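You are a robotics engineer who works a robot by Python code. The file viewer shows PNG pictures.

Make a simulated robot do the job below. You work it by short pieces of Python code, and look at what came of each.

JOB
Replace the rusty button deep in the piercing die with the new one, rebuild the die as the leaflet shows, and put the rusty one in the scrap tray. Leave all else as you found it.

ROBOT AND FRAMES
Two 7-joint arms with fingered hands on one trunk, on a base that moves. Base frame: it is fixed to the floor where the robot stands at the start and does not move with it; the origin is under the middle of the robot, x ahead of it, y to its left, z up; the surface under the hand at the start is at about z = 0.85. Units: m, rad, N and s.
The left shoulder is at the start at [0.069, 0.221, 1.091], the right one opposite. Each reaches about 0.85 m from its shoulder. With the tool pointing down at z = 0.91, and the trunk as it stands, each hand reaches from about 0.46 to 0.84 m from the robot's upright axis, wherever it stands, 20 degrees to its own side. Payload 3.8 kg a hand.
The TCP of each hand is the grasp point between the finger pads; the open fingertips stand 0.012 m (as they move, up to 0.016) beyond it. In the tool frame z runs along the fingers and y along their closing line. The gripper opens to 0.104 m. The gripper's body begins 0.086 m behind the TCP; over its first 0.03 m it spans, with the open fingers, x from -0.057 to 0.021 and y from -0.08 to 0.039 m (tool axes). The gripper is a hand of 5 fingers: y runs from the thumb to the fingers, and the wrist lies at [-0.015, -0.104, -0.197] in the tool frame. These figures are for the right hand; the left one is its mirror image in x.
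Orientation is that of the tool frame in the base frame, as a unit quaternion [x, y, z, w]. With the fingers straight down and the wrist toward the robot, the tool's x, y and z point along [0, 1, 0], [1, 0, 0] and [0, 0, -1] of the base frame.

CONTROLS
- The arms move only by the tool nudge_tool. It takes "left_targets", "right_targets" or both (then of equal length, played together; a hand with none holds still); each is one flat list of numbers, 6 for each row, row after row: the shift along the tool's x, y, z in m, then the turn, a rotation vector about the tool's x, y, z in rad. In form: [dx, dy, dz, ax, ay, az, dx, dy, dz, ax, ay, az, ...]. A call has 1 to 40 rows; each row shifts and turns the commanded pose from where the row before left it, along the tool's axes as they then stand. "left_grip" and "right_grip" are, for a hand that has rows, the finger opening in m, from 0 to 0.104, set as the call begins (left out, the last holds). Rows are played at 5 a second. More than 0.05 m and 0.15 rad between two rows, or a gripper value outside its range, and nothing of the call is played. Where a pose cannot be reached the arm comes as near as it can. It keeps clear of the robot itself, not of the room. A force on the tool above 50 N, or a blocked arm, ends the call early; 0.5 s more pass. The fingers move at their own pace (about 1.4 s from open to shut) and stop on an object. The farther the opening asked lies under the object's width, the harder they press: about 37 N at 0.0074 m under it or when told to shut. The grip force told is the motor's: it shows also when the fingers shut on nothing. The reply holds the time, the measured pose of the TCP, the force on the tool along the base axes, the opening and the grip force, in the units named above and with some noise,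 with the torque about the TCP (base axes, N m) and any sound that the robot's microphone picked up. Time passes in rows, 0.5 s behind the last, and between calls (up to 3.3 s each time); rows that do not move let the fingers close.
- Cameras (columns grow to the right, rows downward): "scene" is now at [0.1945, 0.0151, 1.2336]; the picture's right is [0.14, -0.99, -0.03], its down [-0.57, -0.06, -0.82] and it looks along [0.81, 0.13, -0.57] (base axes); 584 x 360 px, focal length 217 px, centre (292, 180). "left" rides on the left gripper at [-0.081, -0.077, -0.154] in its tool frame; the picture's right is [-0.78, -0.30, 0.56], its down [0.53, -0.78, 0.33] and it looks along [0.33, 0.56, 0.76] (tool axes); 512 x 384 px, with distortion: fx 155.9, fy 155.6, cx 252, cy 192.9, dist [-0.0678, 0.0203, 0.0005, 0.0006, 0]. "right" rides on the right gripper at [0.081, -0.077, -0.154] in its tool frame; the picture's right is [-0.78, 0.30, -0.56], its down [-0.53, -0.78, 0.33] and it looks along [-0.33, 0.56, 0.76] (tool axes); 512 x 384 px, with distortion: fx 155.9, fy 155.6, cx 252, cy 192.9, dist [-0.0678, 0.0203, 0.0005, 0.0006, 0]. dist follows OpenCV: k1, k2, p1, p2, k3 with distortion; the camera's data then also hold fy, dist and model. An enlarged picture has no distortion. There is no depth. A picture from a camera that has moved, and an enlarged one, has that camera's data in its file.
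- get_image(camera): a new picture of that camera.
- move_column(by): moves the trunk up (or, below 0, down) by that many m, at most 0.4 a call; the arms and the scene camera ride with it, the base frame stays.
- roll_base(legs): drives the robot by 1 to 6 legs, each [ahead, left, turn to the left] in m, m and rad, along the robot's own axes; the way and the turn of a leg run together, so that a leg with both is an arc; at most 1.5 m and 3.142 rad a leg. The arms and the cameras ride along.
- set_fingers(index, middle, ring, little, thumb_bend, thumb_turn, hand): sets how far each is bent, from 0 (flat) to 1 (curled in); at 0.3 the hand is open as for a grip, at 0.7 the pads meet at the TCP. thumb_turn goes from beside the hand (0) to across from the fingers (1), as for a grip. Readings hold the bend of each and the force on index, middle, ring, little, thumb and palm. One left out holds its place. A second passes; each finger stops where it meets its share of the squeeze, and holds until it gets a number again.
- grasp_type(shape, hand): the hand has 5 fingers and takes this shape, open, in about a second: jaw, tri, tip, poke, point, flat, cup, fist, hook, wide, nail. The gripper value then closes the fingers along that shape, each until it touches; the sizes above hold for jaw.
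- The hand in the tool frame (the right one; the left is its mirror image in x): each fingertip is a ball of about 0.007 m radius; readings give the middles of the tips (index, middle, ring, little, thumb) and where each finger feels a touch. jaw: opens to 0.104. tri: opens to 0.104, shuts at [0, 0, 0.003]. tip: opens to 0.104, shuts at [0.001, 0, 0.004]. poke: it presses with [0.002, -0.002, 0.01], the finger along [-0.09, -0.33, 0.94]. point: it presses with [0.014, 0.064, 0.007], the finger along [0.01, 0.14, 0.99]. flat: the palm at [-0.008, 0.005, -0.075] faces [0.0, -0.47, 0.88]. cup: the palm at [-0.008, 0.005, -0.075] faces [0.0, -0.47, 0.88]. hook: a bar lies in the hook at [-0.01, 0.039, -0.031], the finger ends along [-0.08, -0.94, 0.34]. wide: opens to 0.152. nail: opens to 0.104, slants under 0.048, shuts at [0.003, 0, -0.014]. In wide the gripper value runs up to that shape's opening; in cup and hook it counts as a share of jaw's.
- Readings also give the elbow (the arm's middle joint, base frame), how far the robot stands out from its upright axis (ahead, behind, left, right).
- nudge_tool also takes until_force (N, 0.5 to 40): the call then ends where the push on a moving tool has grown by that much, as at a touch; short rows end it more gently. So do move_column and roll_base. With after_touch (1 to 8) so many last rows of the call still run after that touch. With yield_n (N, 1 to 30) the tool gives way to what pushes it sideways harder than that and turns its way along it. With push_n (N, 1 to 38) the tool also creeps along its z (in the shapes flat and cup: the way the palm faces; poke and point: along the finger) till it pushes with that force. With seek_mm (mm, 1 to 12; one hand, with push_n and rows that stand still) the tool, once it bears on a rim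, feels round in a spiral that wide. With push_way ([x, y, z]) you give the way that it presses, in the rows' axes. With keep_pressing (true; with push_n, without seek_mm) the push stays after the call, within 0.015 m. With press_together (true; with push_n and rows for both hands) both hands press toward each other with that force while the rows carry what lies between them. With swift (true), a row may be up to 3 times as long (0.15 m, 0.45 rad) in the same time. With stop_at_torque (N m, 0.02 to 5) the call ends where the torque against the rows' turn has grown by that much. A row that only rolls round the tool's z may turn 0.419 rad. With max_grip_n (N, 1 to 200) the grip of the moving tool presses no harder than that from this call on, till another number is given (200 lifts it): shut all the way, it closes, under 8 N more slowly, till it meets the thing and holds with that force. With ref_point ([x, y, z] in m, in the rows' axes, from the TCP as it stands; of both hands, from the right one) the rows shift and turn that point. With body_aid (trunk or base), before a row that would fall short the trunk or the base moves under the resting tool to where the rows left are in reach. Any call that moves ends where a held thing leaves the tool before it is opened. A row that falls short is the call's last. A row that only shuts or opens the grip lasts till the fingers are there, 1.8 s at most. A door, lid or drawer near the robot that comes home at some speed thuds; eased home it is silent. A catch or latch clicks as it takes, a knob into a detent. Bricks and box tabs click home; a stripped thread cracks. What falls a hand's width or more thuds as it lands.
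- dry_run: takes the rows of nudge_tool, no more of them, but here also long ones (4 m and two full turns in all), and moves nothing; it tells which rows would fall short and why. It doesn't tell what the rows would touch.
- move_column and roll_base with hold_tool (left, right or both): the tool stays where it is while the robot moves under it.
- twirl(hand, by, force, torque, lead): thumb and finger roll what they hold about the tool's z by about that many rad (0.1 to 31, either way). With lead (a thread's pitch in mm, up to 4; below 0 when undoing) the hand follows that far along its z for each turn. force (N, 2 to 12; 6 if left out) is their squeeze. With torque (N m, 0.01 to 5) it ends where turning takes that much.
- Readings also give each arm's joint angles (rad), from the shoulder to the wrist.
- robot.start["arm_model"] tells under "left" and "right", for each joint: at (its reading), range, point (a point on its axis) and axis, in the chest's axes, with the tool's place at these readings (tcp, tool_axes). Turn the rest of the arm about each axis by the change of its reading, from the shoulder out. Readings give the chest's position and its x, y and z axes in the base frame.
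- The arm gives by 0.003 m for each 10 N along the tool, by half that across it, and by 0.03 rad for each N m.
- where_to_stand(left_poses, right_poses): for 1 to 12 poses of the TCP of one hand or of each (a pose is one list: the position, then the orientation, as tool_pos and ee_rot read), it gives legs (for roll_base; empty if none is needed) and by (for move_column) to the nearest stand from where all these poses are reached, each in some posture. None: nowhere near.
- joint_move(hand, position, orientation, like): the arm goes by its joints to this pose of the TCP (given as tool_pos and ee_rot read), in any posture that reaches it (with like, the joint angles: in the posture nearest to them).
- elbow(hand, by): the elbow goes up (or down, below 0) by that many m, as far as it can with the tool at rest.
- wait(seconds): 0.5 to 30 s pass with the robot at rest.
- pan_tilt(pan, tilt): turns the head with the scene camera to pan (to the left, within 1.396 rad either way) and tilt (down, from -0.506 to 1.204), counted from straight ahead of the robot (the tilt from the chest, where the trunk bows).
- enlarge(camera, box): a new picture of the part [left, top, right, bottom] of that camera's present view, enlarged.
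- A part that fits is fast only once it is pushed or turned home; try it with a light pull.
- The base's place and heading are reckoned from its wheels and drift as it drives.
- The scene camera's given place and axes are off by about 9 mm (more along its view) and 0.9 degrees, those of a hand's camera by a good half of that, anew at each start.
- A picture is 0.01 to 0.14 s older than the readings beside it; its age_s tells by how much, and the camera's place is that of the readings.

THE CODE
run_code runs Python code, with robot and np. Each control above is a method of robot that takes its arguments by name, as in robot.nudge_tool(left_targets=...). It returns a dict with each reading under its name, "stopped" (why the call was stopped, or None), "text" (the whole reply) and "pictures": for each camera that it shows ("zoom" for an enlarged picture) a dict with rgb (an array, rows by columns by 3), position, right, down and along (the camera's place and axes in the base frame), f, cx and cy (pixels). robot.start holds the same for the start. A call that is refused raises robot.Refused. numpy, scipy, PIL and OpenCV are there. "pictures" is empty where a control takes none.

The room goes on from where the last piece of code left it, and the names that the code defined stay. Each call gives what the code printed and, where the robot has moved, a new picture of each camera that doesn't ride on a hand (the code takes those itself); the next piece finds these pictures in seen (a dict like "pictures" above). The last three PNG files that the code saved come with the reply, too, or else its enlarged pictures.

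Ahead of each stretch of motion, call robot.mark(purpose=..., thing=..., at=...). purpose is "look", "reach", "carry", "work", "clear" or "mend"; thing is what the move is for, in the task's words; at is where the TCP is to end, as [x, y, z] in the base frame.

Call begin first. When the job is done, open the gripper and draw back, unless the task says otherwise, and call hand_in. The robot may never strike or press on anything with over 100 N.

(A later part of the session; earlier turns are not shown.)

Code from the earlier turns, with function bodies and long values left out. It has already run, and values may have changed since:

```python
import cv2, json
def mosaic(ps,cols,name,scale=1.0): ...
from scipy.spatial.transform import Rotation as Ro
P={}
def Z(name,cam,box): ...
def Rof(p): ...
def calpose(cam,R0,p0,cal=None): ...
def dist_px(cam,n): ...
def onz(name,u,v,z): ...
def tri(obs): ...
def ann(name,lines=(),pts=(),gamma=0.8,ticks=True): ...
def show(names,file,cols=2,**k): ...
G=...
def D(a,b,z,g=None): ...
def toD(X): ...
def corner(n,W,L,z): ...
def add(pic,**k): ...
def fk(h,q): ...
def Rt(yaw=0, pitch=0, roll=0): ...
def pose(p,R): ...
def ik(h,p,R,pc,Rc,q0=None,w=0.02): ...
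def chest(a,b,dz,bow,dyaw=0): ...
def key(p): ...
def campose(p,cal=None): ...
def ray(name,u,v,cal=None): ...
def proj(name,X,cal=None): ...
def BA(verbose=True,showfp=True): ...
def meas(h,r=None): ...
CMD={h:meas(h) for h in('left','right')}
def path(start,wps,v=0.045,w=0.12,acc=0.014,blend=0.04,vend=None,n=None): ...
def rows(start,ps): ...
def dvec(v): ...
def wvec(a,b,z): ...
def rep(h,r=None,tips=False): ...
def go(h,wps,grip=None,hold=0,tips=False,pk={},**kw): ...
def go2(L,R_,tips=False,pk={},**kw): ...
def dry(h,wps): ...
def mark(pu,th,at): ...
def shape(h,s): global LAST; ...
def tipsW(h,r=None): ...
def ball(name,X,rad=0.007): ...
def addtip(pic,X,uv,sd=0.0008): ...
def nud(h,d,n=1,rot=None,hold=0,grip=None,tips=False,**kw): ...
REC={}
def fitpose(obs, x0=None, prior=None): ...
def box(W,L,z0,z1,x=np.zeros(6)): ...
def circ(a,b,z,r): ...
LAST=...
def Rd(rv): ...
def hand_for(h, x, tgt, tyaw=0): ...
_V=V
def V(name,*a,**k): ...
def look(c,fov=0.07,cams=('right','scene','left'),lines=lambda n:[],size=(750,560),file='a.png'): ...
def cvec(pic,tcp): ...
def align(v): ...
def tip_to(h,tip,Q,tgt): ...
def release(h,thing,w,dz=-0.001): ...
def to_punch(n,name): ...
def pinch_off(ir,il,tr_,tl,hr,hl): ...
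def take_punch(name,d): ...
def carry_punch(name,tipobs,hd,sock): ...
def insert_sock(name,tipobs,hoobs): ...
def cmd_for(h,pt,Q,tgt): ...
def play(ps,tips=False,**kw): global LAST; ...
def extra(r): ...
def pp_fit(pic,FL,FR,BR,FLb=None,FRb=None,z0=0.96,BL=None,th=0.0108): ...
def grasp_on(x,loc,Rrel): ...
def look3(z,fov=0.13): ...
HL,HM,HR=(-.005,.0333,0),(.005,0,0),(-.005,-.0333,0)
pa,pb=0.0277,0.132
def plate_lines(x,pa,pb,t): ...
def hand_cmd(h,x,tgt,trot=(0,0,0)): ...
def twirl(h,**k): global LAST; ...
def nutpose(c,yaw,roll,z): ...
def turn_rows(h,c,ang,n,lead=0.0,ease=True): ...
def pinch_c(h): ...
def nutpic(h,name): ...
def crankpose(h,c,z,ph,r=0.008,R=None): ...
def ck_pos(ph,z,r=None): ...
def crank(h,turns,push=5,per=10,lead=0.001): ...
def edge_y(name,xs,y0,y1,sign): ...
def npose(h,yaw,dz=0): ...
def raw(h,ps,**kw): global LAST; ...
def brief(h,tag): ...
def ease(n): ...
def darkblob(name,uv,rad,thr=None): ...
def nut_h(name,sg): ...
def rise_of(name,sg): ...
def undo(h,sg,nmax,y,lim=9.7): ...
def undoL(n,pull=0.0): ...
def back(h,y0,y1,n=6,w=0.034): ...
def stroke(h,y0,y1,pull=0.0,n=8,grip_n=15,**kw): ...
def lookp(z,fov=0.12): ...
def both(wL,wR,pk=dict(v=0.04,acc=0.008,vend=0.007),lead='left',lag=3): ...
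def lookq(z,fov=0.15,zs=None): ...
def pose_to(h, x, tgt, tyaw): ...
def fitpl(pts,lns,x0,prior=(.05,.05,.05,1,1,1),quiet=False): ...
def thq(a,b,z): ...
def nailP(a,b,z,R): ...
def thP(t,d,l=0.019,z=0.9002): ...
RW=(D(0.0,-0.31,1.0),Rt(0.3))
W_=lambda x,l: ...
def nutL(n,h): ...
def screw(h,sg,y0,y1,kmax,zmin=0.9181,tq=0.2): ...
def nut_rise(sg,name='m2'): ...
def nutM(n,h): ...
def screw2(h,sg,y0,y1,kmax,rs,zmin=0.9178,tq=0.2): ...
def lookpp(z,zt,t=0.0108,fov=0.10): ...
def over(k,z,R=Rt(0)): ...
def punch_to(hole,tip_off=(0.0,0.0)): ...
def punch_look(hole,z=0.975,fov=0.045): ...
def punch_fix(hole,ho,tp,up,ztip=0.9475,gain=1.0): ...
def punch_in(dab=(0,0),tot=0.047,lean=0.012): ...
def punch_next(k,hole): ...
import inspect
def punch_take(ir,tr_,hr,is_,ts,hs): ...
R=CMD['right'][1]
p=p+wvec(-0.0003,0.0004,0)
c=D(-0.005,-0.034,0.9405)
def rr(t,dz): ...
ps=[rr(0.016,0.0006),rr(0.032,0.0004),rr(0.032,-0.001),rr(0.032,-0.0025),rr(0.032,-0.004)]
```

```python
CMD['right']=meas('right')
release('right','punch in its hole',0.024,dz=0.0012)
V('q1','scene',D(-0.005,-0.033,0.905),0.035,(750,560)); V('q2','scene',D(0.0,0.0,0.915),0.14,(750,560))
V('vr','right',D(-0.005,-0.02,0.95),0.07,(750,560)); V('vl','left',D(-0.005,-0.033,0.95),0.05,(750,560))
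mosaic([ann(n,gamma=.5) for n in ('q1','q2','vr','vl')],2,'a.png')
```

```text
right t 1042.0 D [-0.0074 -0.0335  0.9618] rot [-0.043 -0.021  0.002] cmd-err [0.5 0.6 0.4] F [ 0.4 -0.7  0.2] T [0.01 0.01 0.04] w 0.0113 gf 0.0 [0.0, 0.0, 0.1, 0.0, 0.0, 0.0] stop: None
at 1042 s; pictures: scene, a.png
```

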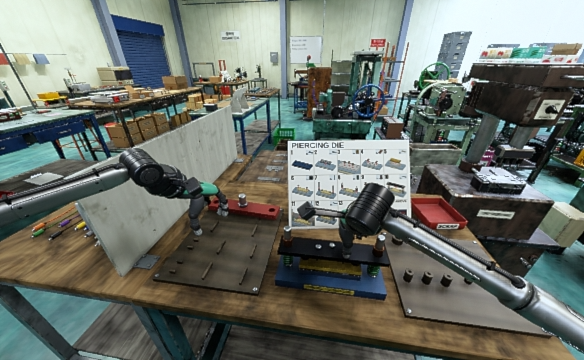

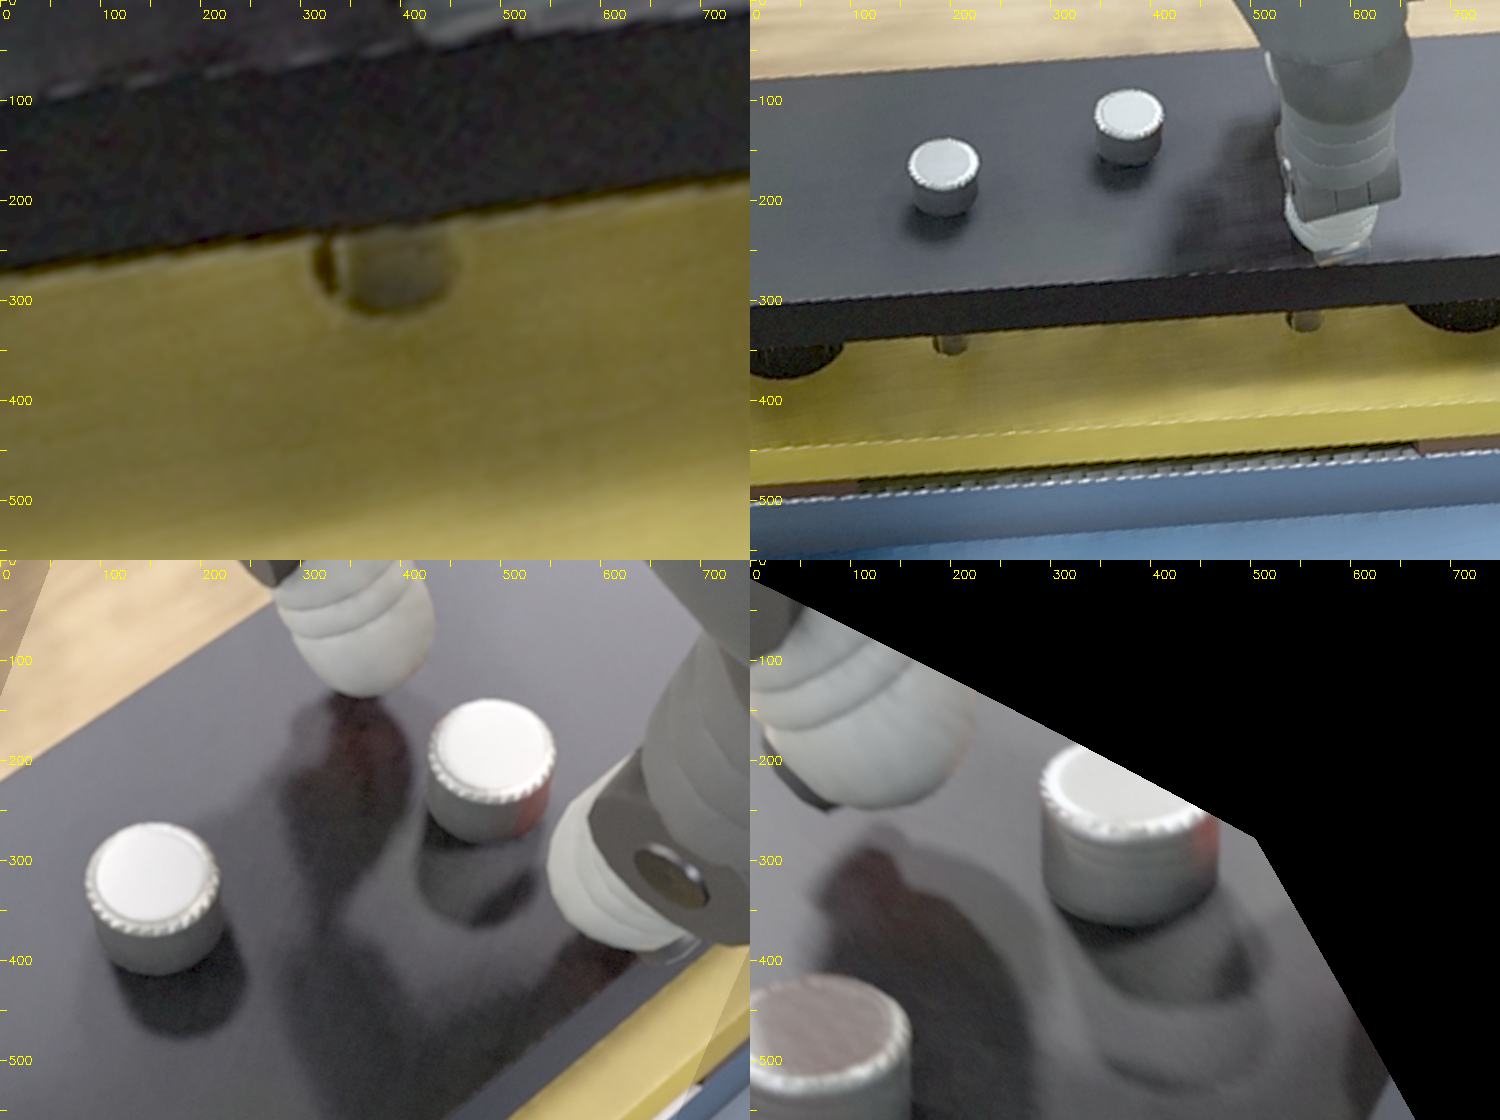

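```python
print({k:v for k,v in REC.items() if 'top' in k}); print(REC.keys())
V('w','scene',D(0.215,0.312,0.895),0.33,(1600,700),maxtiles=8)
V('vl','left',D(0.215,0.312,0.895),0.33,(1600,700),maxtiles=8)
mosaic([ann('w',gamma=.7),ann('vl',gamma=.7)],1,'a.png')
```

```text
{'top_grasp': (array([0.6892, 0.1008, 0.9589]), array([[ 0.2965,  0.955 , -0.0012],
       [ 0.955 , -0.2965,  0.0016],
       [ 0.0012, -0.0016, -1.    ]])), 'top_place': (array([0.9766, 0.3366, 0.9206]), array([[ 0.3094,  0.9492,  0.0573],
       [ 0.9505, -0.3105,  0.0095],
       [ 0.0268,  0.0516, -0.9983]]))}
dict_keys(['top_grasp', 'top_place', 'pp_pose', 'puR_grasp', 'sock_place', 'pp_grasp', 'pp_hold', 'pp_place', 'pp_rest', 'nutL_pinch', 'nutL_off', 'nutL_inhand', 'nutL_place', 'nutR_off', 'nutR_inhand', 'nutR_place', 'st_grasp', 'st_hold', 'st_place', 'st_rest', 'spR_grasp', 'spR_hold', 'sp_table', 'spL_grasp', 'spL_hold', 'spL_place', 'dp_grasp', 'dp_hold', 'dp_place', 'rusty_grasp', 'rusty_place', 'new_grasp'])
at 1042 s; pictures: a.png
```

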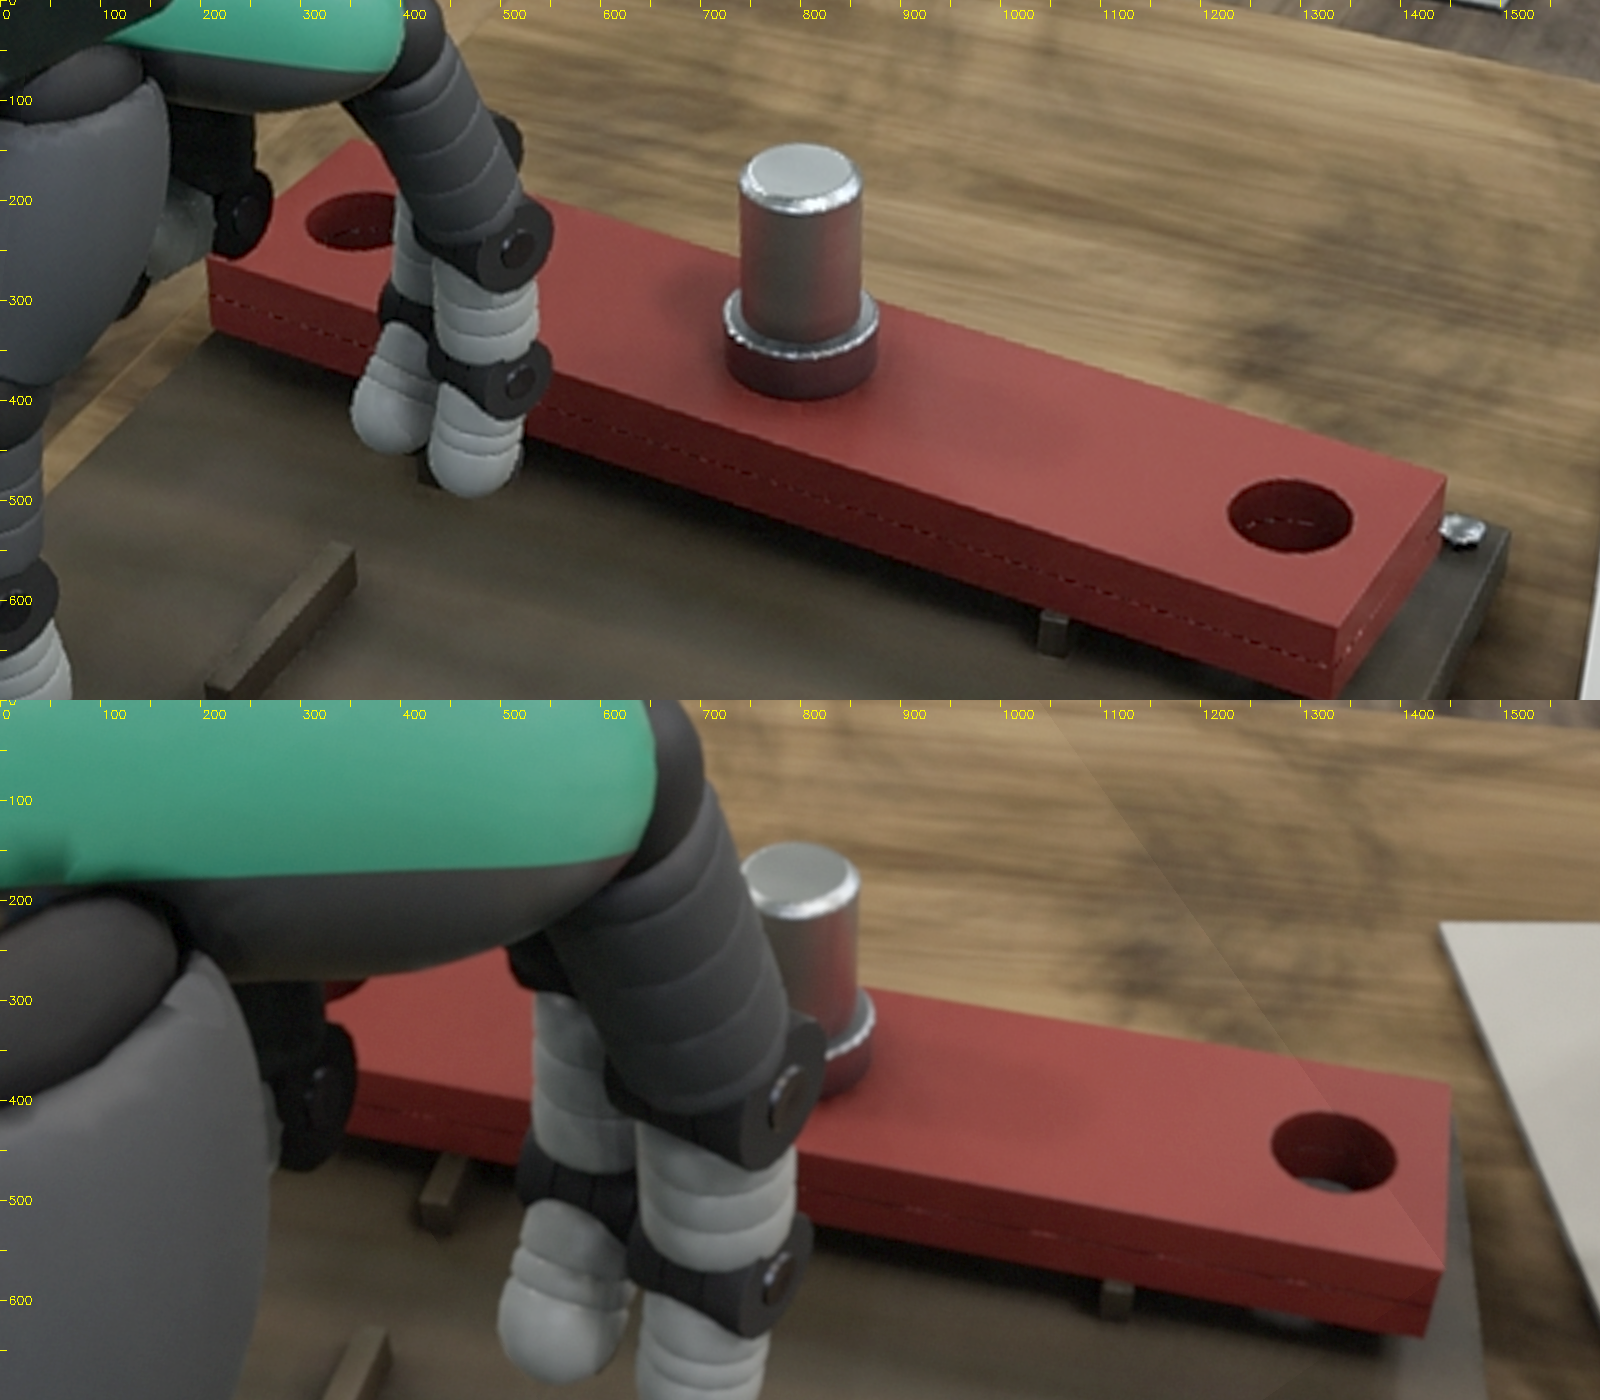

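```python
obs=[('w',(-pa,pb,0),207,257),('w',(pa,pb,0),351,138),('w',(-pa,-pb,0),1337,626),('w',(pa,-pb,0),1447,478),('w',(0,-0.11,0),1291,516),('w',(0,0.11,0),361,221),('w',(0,0,0.0466),801,172)]
xs=fitpose(obs,[0.215,0.312,0.891,0,0,0],prior=[.05,.05,.05,.01,.01,.2])
obs2=[('vl',(-pa,-pb,0),1441,570),('vl',(pa,-pb,0),1452,385),('vl',(0,-0.11,0),1334,452),('vl',(0,0,0.0466),799,172)]
xt=fitpose(obs+obs2,[0.215,0.312,0.891,0,0,0],prior=[.05,.05,.05,.01,.01,.2])
print(toD(REC['top_grasp'][0]),toD(REC['top_place'][0]))
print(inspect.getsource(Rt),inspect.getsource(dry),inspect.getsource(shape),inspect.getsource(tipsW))
print(LAST['left_width'],[k for k in LAST])
```

```text
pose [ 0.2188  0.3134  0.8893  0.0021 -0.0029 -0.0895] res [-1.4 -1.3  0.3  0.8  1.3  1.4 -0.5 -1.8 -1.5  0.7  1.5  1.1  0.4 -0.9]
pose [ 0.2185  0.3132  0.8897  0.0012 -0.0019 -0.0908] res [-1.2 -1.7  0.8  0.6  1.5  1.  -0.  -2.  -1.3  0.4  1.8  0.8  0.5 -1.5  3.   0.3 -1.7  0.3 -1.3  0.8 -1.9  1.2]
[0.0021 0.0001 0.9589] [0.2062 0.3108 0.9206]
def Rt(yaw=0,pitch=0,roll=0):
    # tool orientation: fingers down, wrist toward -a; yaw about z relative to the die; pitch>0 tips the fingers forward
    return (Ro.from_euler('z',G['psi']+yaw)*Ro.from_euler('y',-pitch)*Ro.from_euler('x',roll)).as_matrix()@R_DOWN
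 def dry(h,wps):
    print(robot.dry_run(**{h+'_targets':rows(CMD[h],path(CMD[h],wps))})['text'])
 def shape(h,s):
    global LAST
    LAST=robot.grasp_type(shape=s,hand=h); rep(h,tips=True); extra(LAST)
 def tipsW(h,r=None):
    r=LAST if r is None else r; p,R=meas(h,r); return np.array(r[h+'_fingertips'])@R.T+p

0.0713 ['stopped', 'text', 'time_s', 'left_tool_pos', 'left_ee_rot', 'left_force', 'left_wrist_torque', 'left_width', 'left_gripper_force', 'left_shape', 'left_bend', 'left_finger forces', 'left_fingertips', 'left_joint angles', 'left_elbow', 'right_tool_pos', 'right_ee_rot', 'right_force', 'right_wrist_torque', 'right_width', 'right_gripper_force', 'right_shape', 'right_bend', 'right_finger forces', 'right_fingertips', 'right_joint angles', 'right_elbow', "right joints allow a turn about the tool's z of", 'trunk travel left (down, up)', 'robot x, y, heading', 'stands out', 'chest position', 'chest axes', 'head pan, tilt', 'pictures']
at 1042 s; pictures: none, as the robot has not moved
```

```python
TP=np.array([0.2187,0.3133,0.8895]); RT=Rt(-0.09)
pg=D(TP[0],TP[1],TP[2]+0.0285)-RT@np.array([0.002,0,0])
p,R=CMD['right']
wR=[(p+[0,0,0.06],Rt(0)),(D(-0.005,-0.09,1.04),Rt(0.05)),(D(0,-0.2,1.035),Rt(0.18)),RW]
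wL=[(pg+[0,0,0.075]+wvec(-0.03,0,0),RT),(pg+[0,0,0.04],RT),(pg+[0,0,0.012],RT)]
ps,ok=both(wL,wR,pk=dict(v=0.035,acc=0.008,vend=0.005),lead='right',lag=2)
if ok:
    mark('reach','top plate by its shank',pg)
    play(ps,tips=True,left_grip=0.056)
    look(D(TP[0],TP[1],0.922),0.11,cams=('left','scene'),size=(780,700))
```

```text
15 min tcp 0.345 min cam 0.206
left hand would fall short: row 11, 12, 13 (row 11: the arm is stretched; short by 0.004 m and 0.0 rad; the last pose is in reach with the trunk moved by -0.05 m; with body_aid the robot looks for a place from which the rows are in reach)
at 1042 s; pictures: scene
```

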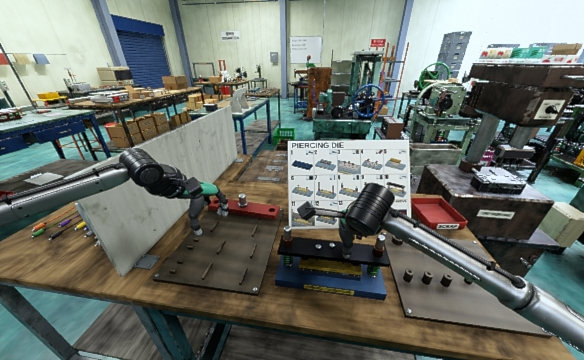

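```python
for pit in (0.05,0.08,0.11):
    RT=Rt(-0.09,pit); pg=D(TP[0],TP[1],TP[2]+0.0285)-RT@np.array([0.002,0,0])
    print(pit); dry('left',[(pg+[0,0,0.075]+wvec(-0.03,0,0),RT),(pg+[0,0,0.04],RT),(pg+wvec(0.004,0,-0.003),RT)])
```

```text
0.05
left hand would fall short: row 7, 8 (row 7: the arm is stretched; short by 0.01 m and 0.0 rad; the last pose is in reach with the trunk moved by -0.05 m; with body_aid the robot looks for a place from which the rows are in reach)
left fingertips at the last pose, as now bent (base frame): [[1.029, 0.308, 0.91], [1.036, 0.324, 0.91], [0.994, 0.359, 0.966], [0.996, 0.37, 0.973], [0.953, 0.348, 0.907]]
0.08
left hand would fall short: row 8 (row 8: the arm is stretched; short by 0.026 m and 0.0 rad; the last pose is in reach with the trunk moved by -0.15 m; with body_aid the robot looks for a place from which the rows are in reach)
left fingertips at the last pose, as now bent (base frame): [[1.029, 0.308, 0.912], [1.036, 0.324, 0.912], [0.992, 0.359, 0.966], [0.994, 0.371, 0.973], [0.953, 0.348, 0.905]]
0.11
left hand would fall short: row 8, 9 (row 8: the arm is stretched; short by 0.009 m and 0.0 rad; the last pose is in reach with the trunk moved by -0.15 m; with body_aid the robot looks for a place from which the rows are in reach)
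left fingertips at the last pose, as now bent (base frame): [[1.029, 0.308, 0.913], [1.036, 0.324, 0.913], [0.991, 0.36, 0.966], [0.993, 0.371, 0.972], [0.953, 0.348, 0.904]]
at 1042 s; pictures: scene
```

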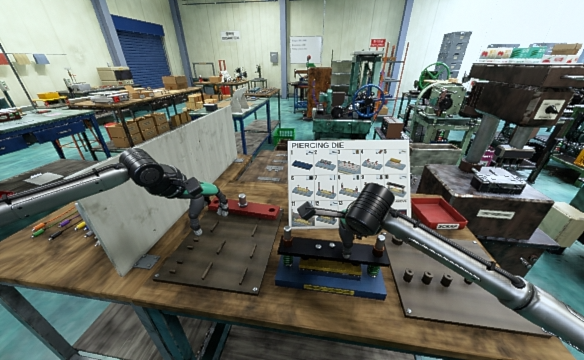

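```python
def pq(p,R): return list(map(float,np.r_[p,Ro.from_matrix(R).as_quat()]))
RT=Rt(-0.09,0.05); pg=D(TP[0],TP[1],TP[2]+0.0285)
Lp=[pq(pg+wvec(0.006,0,-0.003),RT),pq(pg+[0,0,0.05],RT),pq(D(0,0,1.06),Rt(0,0.05)),pq(D(0,0,0.99),Rt(0,0.05))]
Rp=[pq(D(0.091,-0.328,0.8765),Rt(-0.3)),pq(D(0.27,-0.37,0.88),Rt(-0.3,0.25))]
print(robot.where_to_stand(left_poses=Lp)['text'])
print(robot.where_to_stand(left_poses=Lp,right_poses=Rp)['text'])
for pit in (0.14,0.18,0.25):
    RT=Rt(-0.09,pit); pg=D(TP[0],TP[1],TP[2]+0.0285)-RT@np.array([0.002,0,0])
    print(pit); dry('left',[(pg+[0,0,0.075]+wvec(-0.03,0,0),RT),(pg+[0,0,0.04],RT),(pg+wvec(0.004,0,-0.003),RT)])
print(LAST['chest position'],LAST['chest axes'],LAST['trunk travel left (down, up)'],LAST['robot x, y, heading'],LAST['stands out'])
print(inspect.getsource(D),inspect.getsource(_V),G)
V('w','scene',D(0.22,-0.36,0.86),0.40,(1500,1000),maxtiles=8); mosaic([ann('w',gamma=.7)],1,'a.png')
```

```text
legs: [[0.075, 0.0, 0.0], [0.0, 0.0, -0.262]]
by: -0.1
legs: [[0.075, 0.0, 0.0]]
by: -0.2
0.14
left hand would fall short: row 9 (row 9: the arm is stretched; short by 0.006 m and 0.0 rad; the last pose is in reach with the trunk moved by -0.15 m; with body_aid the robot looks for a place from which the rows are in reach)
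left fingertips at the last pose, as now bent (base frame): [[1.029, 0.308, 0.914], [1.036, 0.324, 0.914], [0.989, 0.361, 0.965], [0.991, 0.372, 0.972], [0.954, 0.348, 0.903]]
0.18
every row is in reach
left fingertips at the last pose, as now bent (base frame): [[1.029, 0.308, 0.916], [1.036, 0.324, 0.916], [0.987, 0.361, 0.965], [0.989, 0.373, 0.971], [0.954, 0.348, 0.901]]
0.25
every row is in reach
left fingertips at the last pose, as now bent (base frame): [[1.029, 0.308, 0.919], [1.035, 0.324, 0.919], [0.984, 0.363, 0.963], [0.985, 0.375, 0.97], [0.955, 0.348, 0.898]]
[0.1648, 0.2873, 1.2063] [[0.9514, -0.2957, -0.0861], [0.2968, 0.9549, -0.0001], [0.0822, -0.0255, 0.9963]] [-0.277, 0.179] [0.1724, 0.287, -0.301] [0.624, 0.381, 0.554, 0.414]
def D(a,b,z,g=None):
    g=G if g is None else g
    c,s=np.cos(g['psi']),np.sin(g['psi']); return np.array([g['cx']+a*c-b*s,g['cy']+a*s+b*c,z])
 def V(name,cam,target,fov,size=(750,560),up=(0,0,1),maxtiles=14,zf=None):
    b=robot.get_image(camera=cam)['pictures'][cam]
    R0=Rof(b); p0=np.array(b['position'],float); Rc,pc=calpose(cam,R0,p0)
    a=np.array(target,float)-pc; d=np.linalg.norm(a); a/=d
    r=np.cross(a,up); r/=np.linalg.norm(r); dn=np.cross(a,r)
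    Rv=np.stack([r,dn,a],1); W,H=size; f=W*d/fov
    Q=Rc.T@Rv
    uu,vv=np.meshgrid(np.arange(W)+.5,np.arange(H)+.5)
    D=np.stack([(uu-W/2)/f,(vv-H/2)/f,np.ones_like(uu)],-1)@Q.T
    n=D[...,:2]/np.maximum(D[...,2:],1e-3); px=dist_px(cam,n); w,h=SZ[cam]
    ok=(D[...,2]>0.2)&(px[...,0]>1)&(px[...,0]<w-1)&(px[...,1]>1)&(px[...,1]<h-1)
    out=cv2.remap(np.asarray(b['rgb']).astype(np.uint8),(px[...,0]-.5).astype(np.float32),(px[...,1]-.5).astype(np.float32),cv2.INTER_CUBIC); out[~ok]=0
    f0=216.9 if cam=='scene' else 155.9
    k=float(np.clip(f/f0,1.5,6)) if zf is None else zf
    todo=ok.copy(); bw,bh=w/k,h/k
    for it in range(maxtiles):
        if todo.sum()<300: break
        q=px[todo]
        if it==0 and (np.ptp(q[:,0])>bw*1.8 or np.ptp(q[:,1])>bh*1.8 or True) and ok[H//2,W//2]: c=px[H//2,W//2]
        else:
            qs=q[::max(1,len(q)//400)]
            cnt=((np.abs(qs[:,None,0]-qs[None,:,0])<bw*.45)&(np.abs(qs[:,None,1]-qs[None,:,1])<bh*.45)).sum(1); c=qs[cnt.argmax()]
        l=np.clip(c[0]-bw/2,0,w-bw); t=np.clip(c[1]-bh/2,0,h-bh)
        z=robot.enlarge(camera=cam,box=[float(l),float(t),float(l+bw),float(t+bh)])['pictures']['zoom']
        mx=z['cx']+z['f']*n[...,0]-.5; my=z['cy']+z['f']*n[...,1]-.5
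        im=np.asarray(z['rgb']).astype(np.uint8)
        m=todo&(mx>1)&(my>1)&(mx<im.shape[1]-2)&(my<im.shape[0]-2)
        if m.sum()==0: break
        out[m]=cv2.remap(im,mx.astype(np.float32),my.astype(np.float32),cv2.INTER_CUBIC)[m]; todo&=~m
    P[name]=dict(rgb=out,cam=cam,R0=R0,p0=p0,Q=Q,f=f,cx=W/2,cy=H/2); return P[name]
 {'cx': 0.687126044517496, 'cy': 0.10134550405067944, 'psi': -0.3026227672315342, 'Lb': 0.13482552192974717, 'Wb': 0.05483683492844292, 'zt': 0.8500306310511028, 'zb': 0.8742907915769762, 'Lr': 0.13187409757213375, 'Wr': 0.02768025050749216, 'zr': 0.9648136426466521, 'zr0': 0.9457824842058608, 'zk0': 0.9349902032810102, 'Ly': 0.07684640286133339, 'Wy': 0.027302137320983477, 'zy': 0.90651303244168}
at 1042 s; pictures: scene, a.png
```

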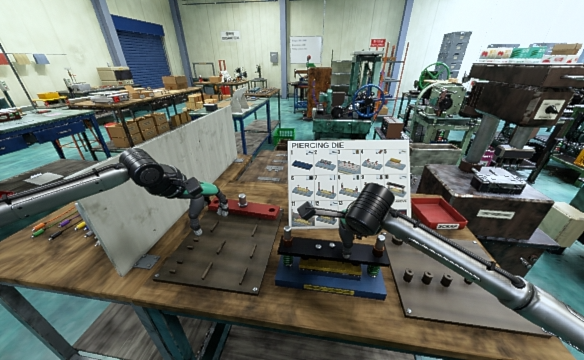

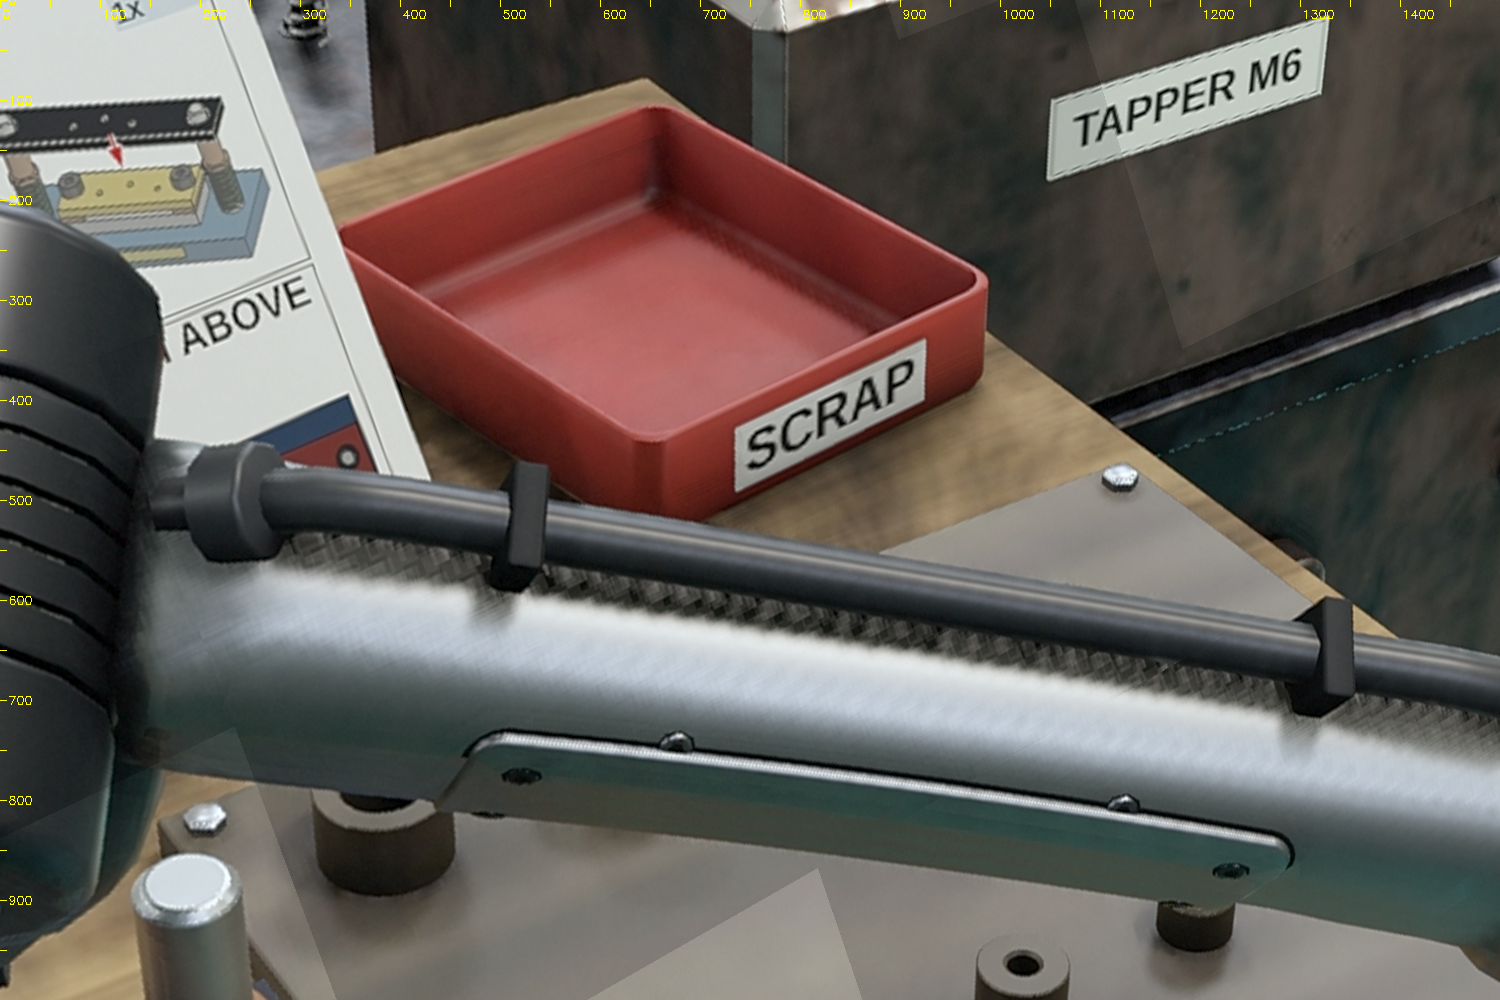

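```python
for uv in [(645,440),(985,280),(655,103),(338,235)]: print([toD(onz('w',*uv,z)).round(3) for z in (0.888,)])
print(toD(onz('w',983,385,0.851)),toD(onz('w',655,200,0.853)))
print([ (j['range']) for j in robot.start['arm_model']['left']['joints']] if 'joints' in robot.start['arm_model']['left'] else robot.start['arm_model']['left'])
def dryq(h,wps):
    ps=path(CMD[h],wps,v=0.048,w=0.14,acc=0.048); t=robot.dry_run(**{h+'_targets':rows(CMD[h],ps)})['text']; print(len(ps),t.split('\n')[0][:200])
for s in (0.035,0.05):
    S=wvec(-s,0,0); RT=Rt(-0.09,0.03); pg=D(TP[0],TP[1],TP[2]+0.0285)+S
    print('step',s)
    dryq('left',[(pg+[0,0,0.05],RT),(pg+wvec(0.008,0,-0.003),RT),(pg+[0,0,0.06],RT),(D(0.08,0.27,1.05)+S,Rt(0,0.03)),(D(0,0,1.07)+S,Rt(0,0.03)),(D(-0.005,0,0.985)+S,Rt(0,-0.03))])
    for pit in (0.3,0.45,0.6):
        dryq('right',[(D(0,-0.1,1.04),Rt(0)),(D(0.091,-0.328,0.95)+S,Rt(-0.25,pit)),(D(0.091,-0.328,0.876)+S,Rt(-0.25,pit)),(D(0.2,-0.36,0.95)+S,Rt(-0.25,pit)),(D(0.275,-0.38,0.94)+S,Rt(-0.25,pit)),(D(0.28,-0.38,0.868)+S,Rt(-0.25,pit))])
```

```text
[array([ 0.223, -0.33 ,  0.888])]
[array([ 0.242, -0.452,  0.888])]
[array([ 0.384, -0.43 ,  0.888])]
[array([ 0.362, -0.311,  0.888])]
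[ 0.2452 -0.4551  0.851 ] [ 0.3862 -0.4307  0.853 ]
{'at': [0.94038, 0.7552, 0.0199, 2.03628, 0.84596, -1.99927, 0.32987], 'range': [[-1.15192, 2.96706], [-0.40143, 2.56563], [-2.56563, 2.56563], [0.03491, 2.51327], [-2.86234, 2.86234], [-2.00713, 2.00713], [-3.00197, 3.00197]], 'point': [[0.0396, 0.152, 0.0002], [0.0396, 0.221, 0.0002], [0.0912, 0.2811, -0.0374], [0.2285, 0.4216, -0.1009], [0.2783, 0.409, -0.0047], [0.3346, 0.3433, 0.2008], [0.376, 0.3433, 0.1647]], 'axis': [[0.0, -1.0, 0.0], [0.5893, 0.0, 0.8079], [-0.5883, -0.6854, 0.4291], [0.5654, -0.728, -0.3877], [-0.2525, 0.2947, -0.9216], [-0.2129, -0.9461, -0.2442], [-0.7536, -0.0001, 0.6573]], 'slides': [False, False, False, False, False, False, False], 'tcp': [0.4775, 0.3283, 0.0294], 'tool_axes': [[0.0, 1.0, 0.0001], [0.9785, 0.0, 0.2063], [0.2063, 0.0001, -0.9785]]}
step 0.035
17 left hand would fall short: row 16, 17 (row 16: the arm would meet the other arm; short by 0.022 m and 0.017 rad; the last pose is in reach with the trunk moved by 0.1 m; with body_aid the robot looks
15 right hand would fall short: row 14, 15 (row 14: the arm is stretched; short by 0.008 m and 0.0 rad; the last pose is in reach with the trunk moved by -0.15 m; with body_aid the robot looks for a plac
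15 right hand would fall short: row 15 (row 15: the arm is stretched; short by 0.018 m and 0.0 rad; the last pose is in reach with the trunk moved by -0.1 m; with body_aid the robot looks for a place fro
16 every row is in reach
step 0.05
17 left hand would fall short: row 16 (row 16: the arm would meet the other arm; short by 0.037 m and 0.017 rad; the last pose is in reach with the trunk moved by 0.1 m; with body_aid the robot looks for
15 right hand would fall short: row 15 (row 15: the arm is stretched; short by 0.02 m and 0.0 rad; the last pose is in reach with the trunk moved by -0.15 m; with body_aid the robot looks for a place fro
15 every row is in reach
16 every row is in reach
at 1042 s; pictures: scene
```

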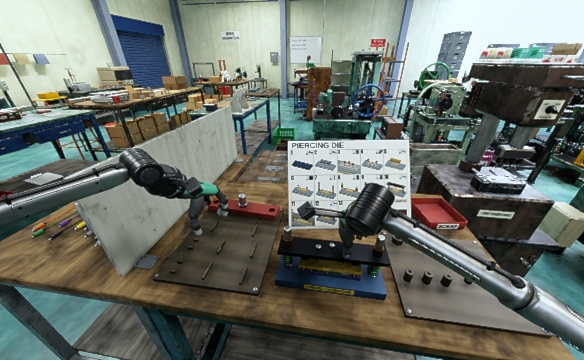

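```python
for s in (0.04,0.05,0.06):
    S=wvec(-s,0,0); RT=Rt(-0.09,0.03); pg=D(TP[0],TP[1],TP[2]+0.0285)+S
    B=path(CMD['left'],[(pg+[0,0,0.05],RT),(pg+wvec(0.008,0,-0.003),RT),(pg+[0,0,0.06],RT),(D(0.08,0.27,1.05)+S,Rt(0,0.03)),(D(0,0,1.075)+S,Rt(0,0.0)),(D(-0.005,0,1.04)+S,Rt(0.05,-0.08,0.06)),(D(-0.005,0,0.985)+S,Rt(0,-0.08,-0.06))],v=0.035,acc=0.035,blend=0.005)
    p,R=CMD['right']
    A=path(CMD['right'],[(p+[0,0,0.06],Rt(0)),(D(-0.005,-0.09,1.04),Rt(0.05)),(D(0,-0.2,1.035),Rt(0.18)),(RW[0],RW[1])],v=0.045,acc=0.045); A+=[A[-1]]*(len(B)-len(A))
    print(s,len(B),robot.dry_run(left_targets=rows(CMD['left'],B),right_targets=rows(CMD['right'],A))['text'].split('\n')[0][:250])
```

```text
0.04 25 every row is in reach
0.05 25 every row is in reach
0.06 24 every row is in reach
at 1042 s; pictures: scene
```

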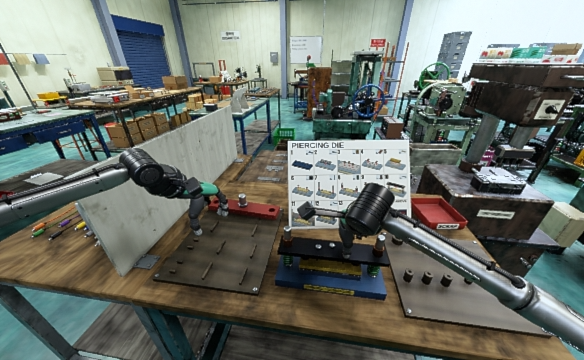

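```python
V('w','scene',D(-0.08,0.2,0.5),1.5,(1500,900),maxtiles=10,zf=3); 
gl=[np.array([D(a,b,z) for b in np.linspace(-0.5,0.9,10)]) for a,z in ((-0.142,0.85),)]
im1=ann('w',gamma=.45,lines=gl)
im0=np.asarray(robot.start['pictures']['scene']['rgb']).astype(np.uint8); im0=cv2.resize((255*(im0/255.)**0.55).astype(np.uint8),(1500,925),interpolation=cv2.INTER_CUBIC)
mosaic([im1,im0[25:]],1,'a.png')
print(robot.start.get('stands out'),toD(P['w']['p0']))
```

```text
[0.58, 0.317, 0.497, 0.463] [-0.4076  0.0376  1.3588]
at 1042 s; pictures: a.png
```

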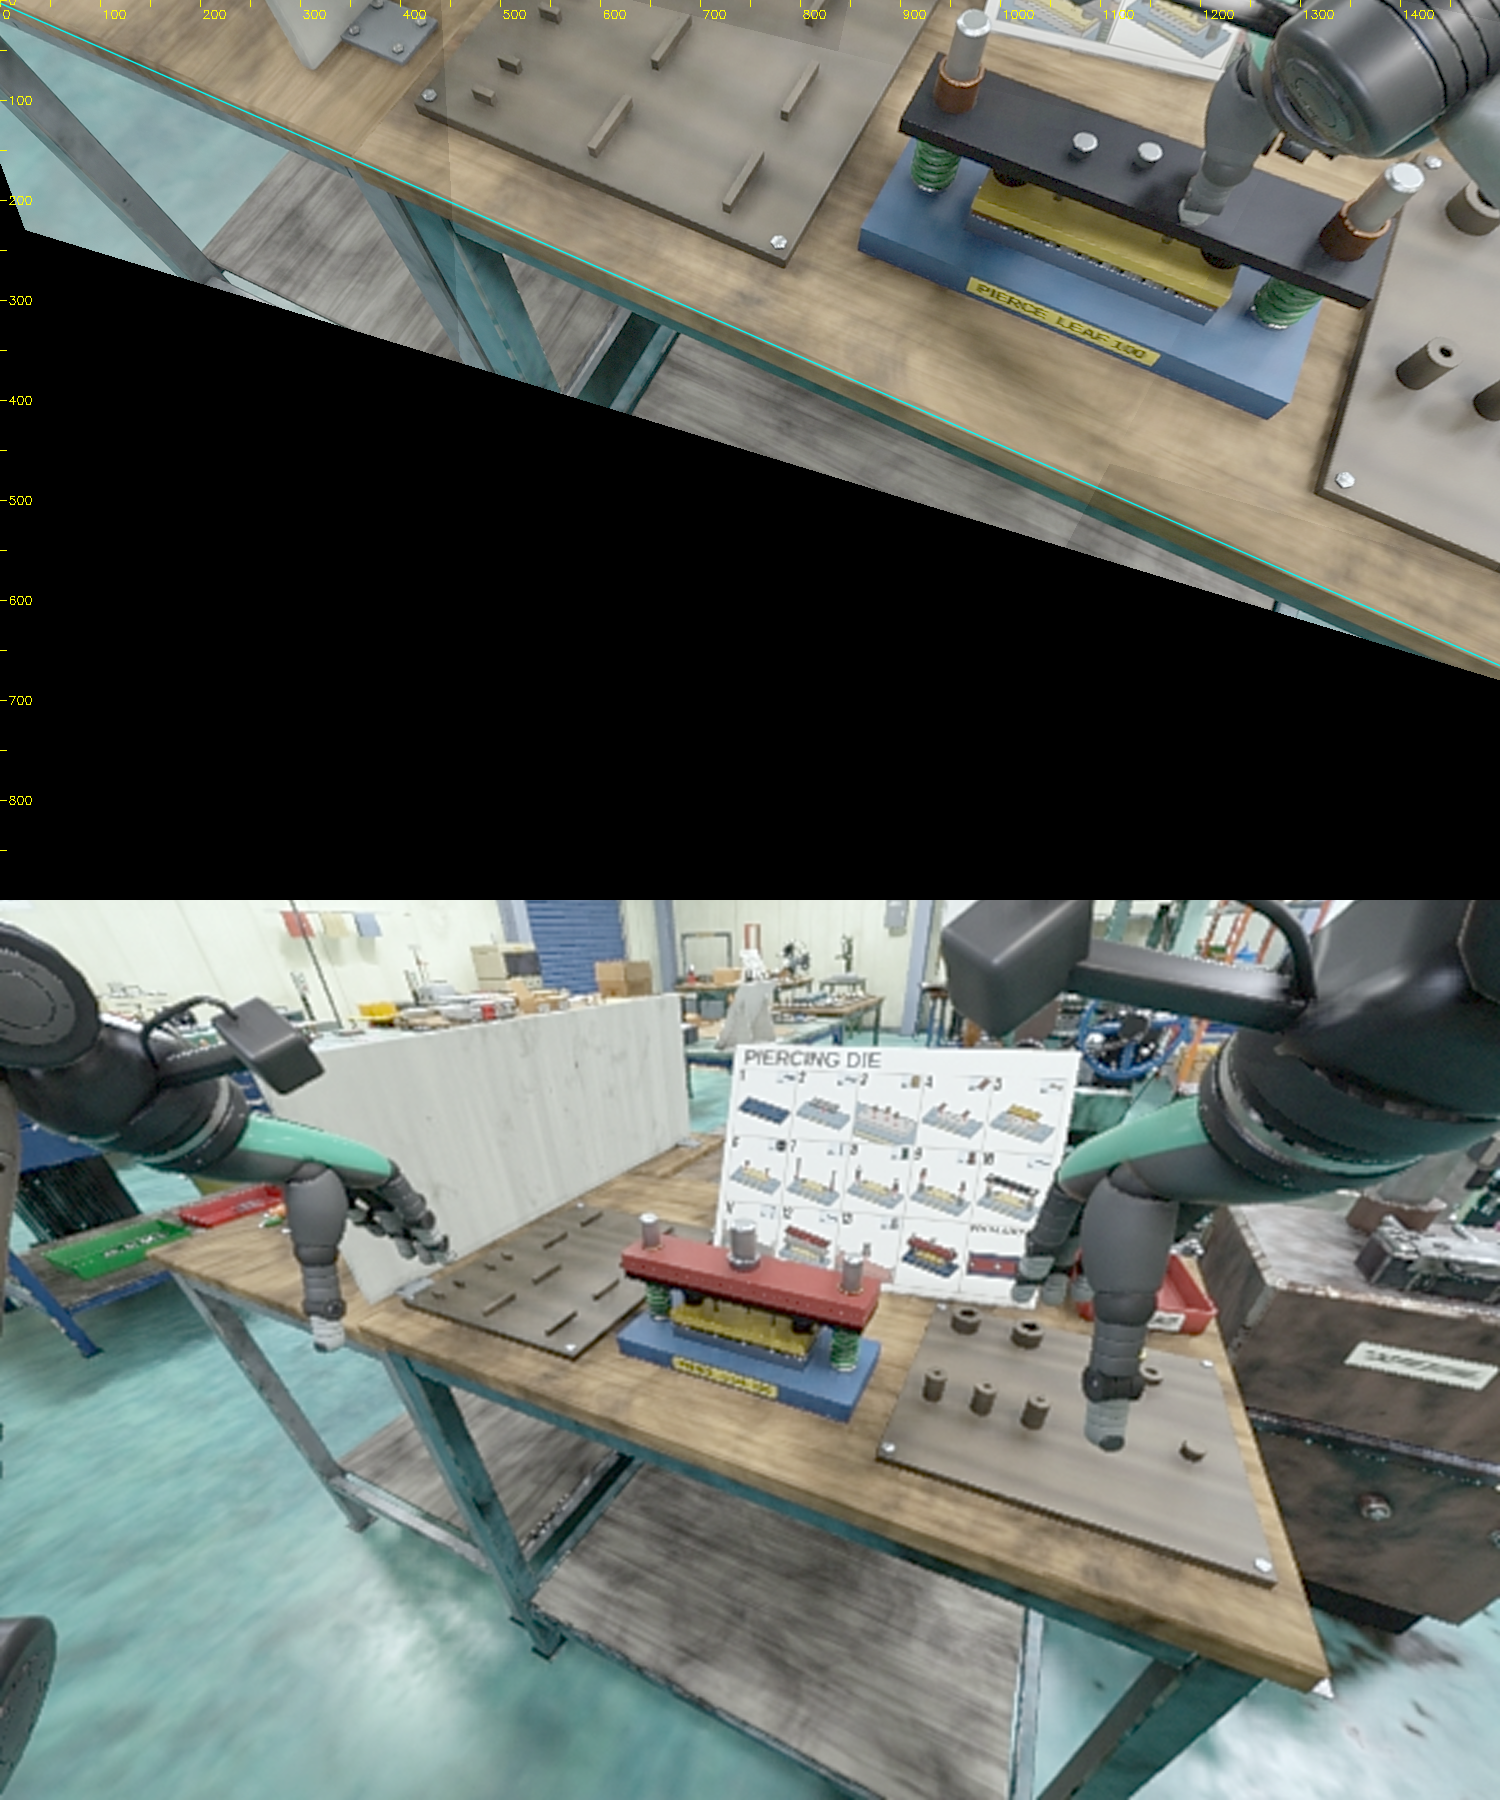

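```python
b=robot.start['pictures']['scene']; R0=Rof(b); Rc,pc=calpose('scene',R0,np.array(b['position'],float))
def gp(u,v,z):
    d=Rc@np.array([(u*584/1500-292)/216.9,((v-900+25)*360/925-180)/216.9,1]); return toD(pc+d*(z-pc[2])/d[2]).round(3)
print('foot',gp(546,1660,0),gp(510,1620,0),gp(358,1532,0))
for z in (0.15,0.18,0.2): print(z,gp(530,1607,z),gp(880,1797,z))
for a in (0.28,0.33,0.38,0.45,0.55):
    print(a,robot.where_to_stand(left_poses=[pq(D(a,0.2,0.95),Rt(0))],right_poses=[pq(D(a,-0.16,0.95),Rt(0))])['text'].replace('\n',' '))
```

```text
foot [-0.134  0.428  0.   ] [-0.102  0.562  0.   ] [-0.099  1.096  0.   ]
0.15 [-0.107  0.449  0.15 ] [-0.105 -0.264  0.15 ]
0.18 [-0.116  0.43   0.18 ] [-0.114 -0.263  0.18 ]
0.2 [-0.122  0.417  0.2  ] [-0.12  -0.262  0.2  ]
0.28 legs: [[0.075, 0.0, 0.0]] by: -0.2
0.33 legs: None by: None
0.38 legs: None by: None
0.45 legs: None by: None
0.55 legs: None by: None
at 1042 s; pictures: scene
```

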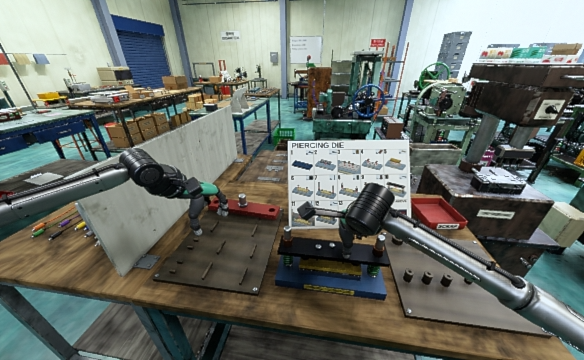

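```python
STEP=0.055; S=wvec(-STEP,0,0); RT=Rt(-0.09,0.02)
pg=D(TP[0],TP[1],TP[2]+0.0285)-RT@np.array([0.002,0,0])
p,R=CMD['right']
wR=[(p+[0,0,0.06],Rt(0)),(D(-0.012,-0.09,1.04),Rt(0.05)),(D(-0.03,-0.2,1.035),Rt(0.18)),(RW[0]+S,RW[1])]
wL=[(pg+[0,0,0.055]+S,RT)]
ps,ok=both(wL,wR,pk=dict(v=0.035,acc=0.008,vend=0.006),lead='right',lag=2)
if ok:
    mark('reach','top plate by its shank',pg)
    play(ps,tips=True,left_grip=0.056)
    V('q1','scene',D(0,0,0.94),0.32,(1600,700),maxtiles=8); P['ref0']=dict(P['q1'])
    mosaic([ann('q1',gamma=.55)],1,'a.png')
```

```text
15 min tcp 0.345 min cam 0.206
every row is in reach
left t 1045.8 D [0.1644 0.3103 0.9692] rot [-0.008 -0.024 -0.094] cmd-err [ 0.8 -1.  -3.8] F [1.5 0.5 0.1] T [ 0.03 -0.03 -0.02] w 0.0549 gf 0.1 [0.0, 0.1, 0.0, 0.0, 0.0, 0.0] stop: None
   tips [[-0.0083, 0.0347, 0.0042], [0.0091, 0.0354, 0.0047], [0.025, -0.0073, -0.0563], [0.0355, -0.0076, -0.0624], [0.0001, -0.0353, 0.0026]] bend [0.48, 0.48, 0.95, 0.96, 0.5, 1.0] q [1.491, 0.644, -1.356, 0.929, 1.269, -0.922, 0.215] elbow [-0.2659  0.3965  1.1695]
right t 1045.8 D [-0.0555 -0.3111  1.0004] rot [-0.004  0.001  0.303] cmd-err [-0.5 -1.1  0.4] F [ 0.2 -0.4  0.1] T [0.   0.02 0.02] w 0.0246 gf 0.0 [0.0, 0.0, 0.1, 0.1, 0.1, 0.0] stop: None
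   tips [[0.0007, 0.0182, 0.0034], [-0.0095, -0.0043, -0.0466], [-0.0247, -0.0068, -0.0556], [-0.0364, -0.0096, -0.062], [-0.0001, -0.02, 0.0031]] bend [0.6, 0.93, 0.95, 0.96, 0.61, 1.0] q [0.798, 1.401, -0.656, 1.958, 1.34, -1.047, 0.216] elbow [-0.4514 -0.4849  1.163 ]
at 1046 s; pictures: scene, a.png
```

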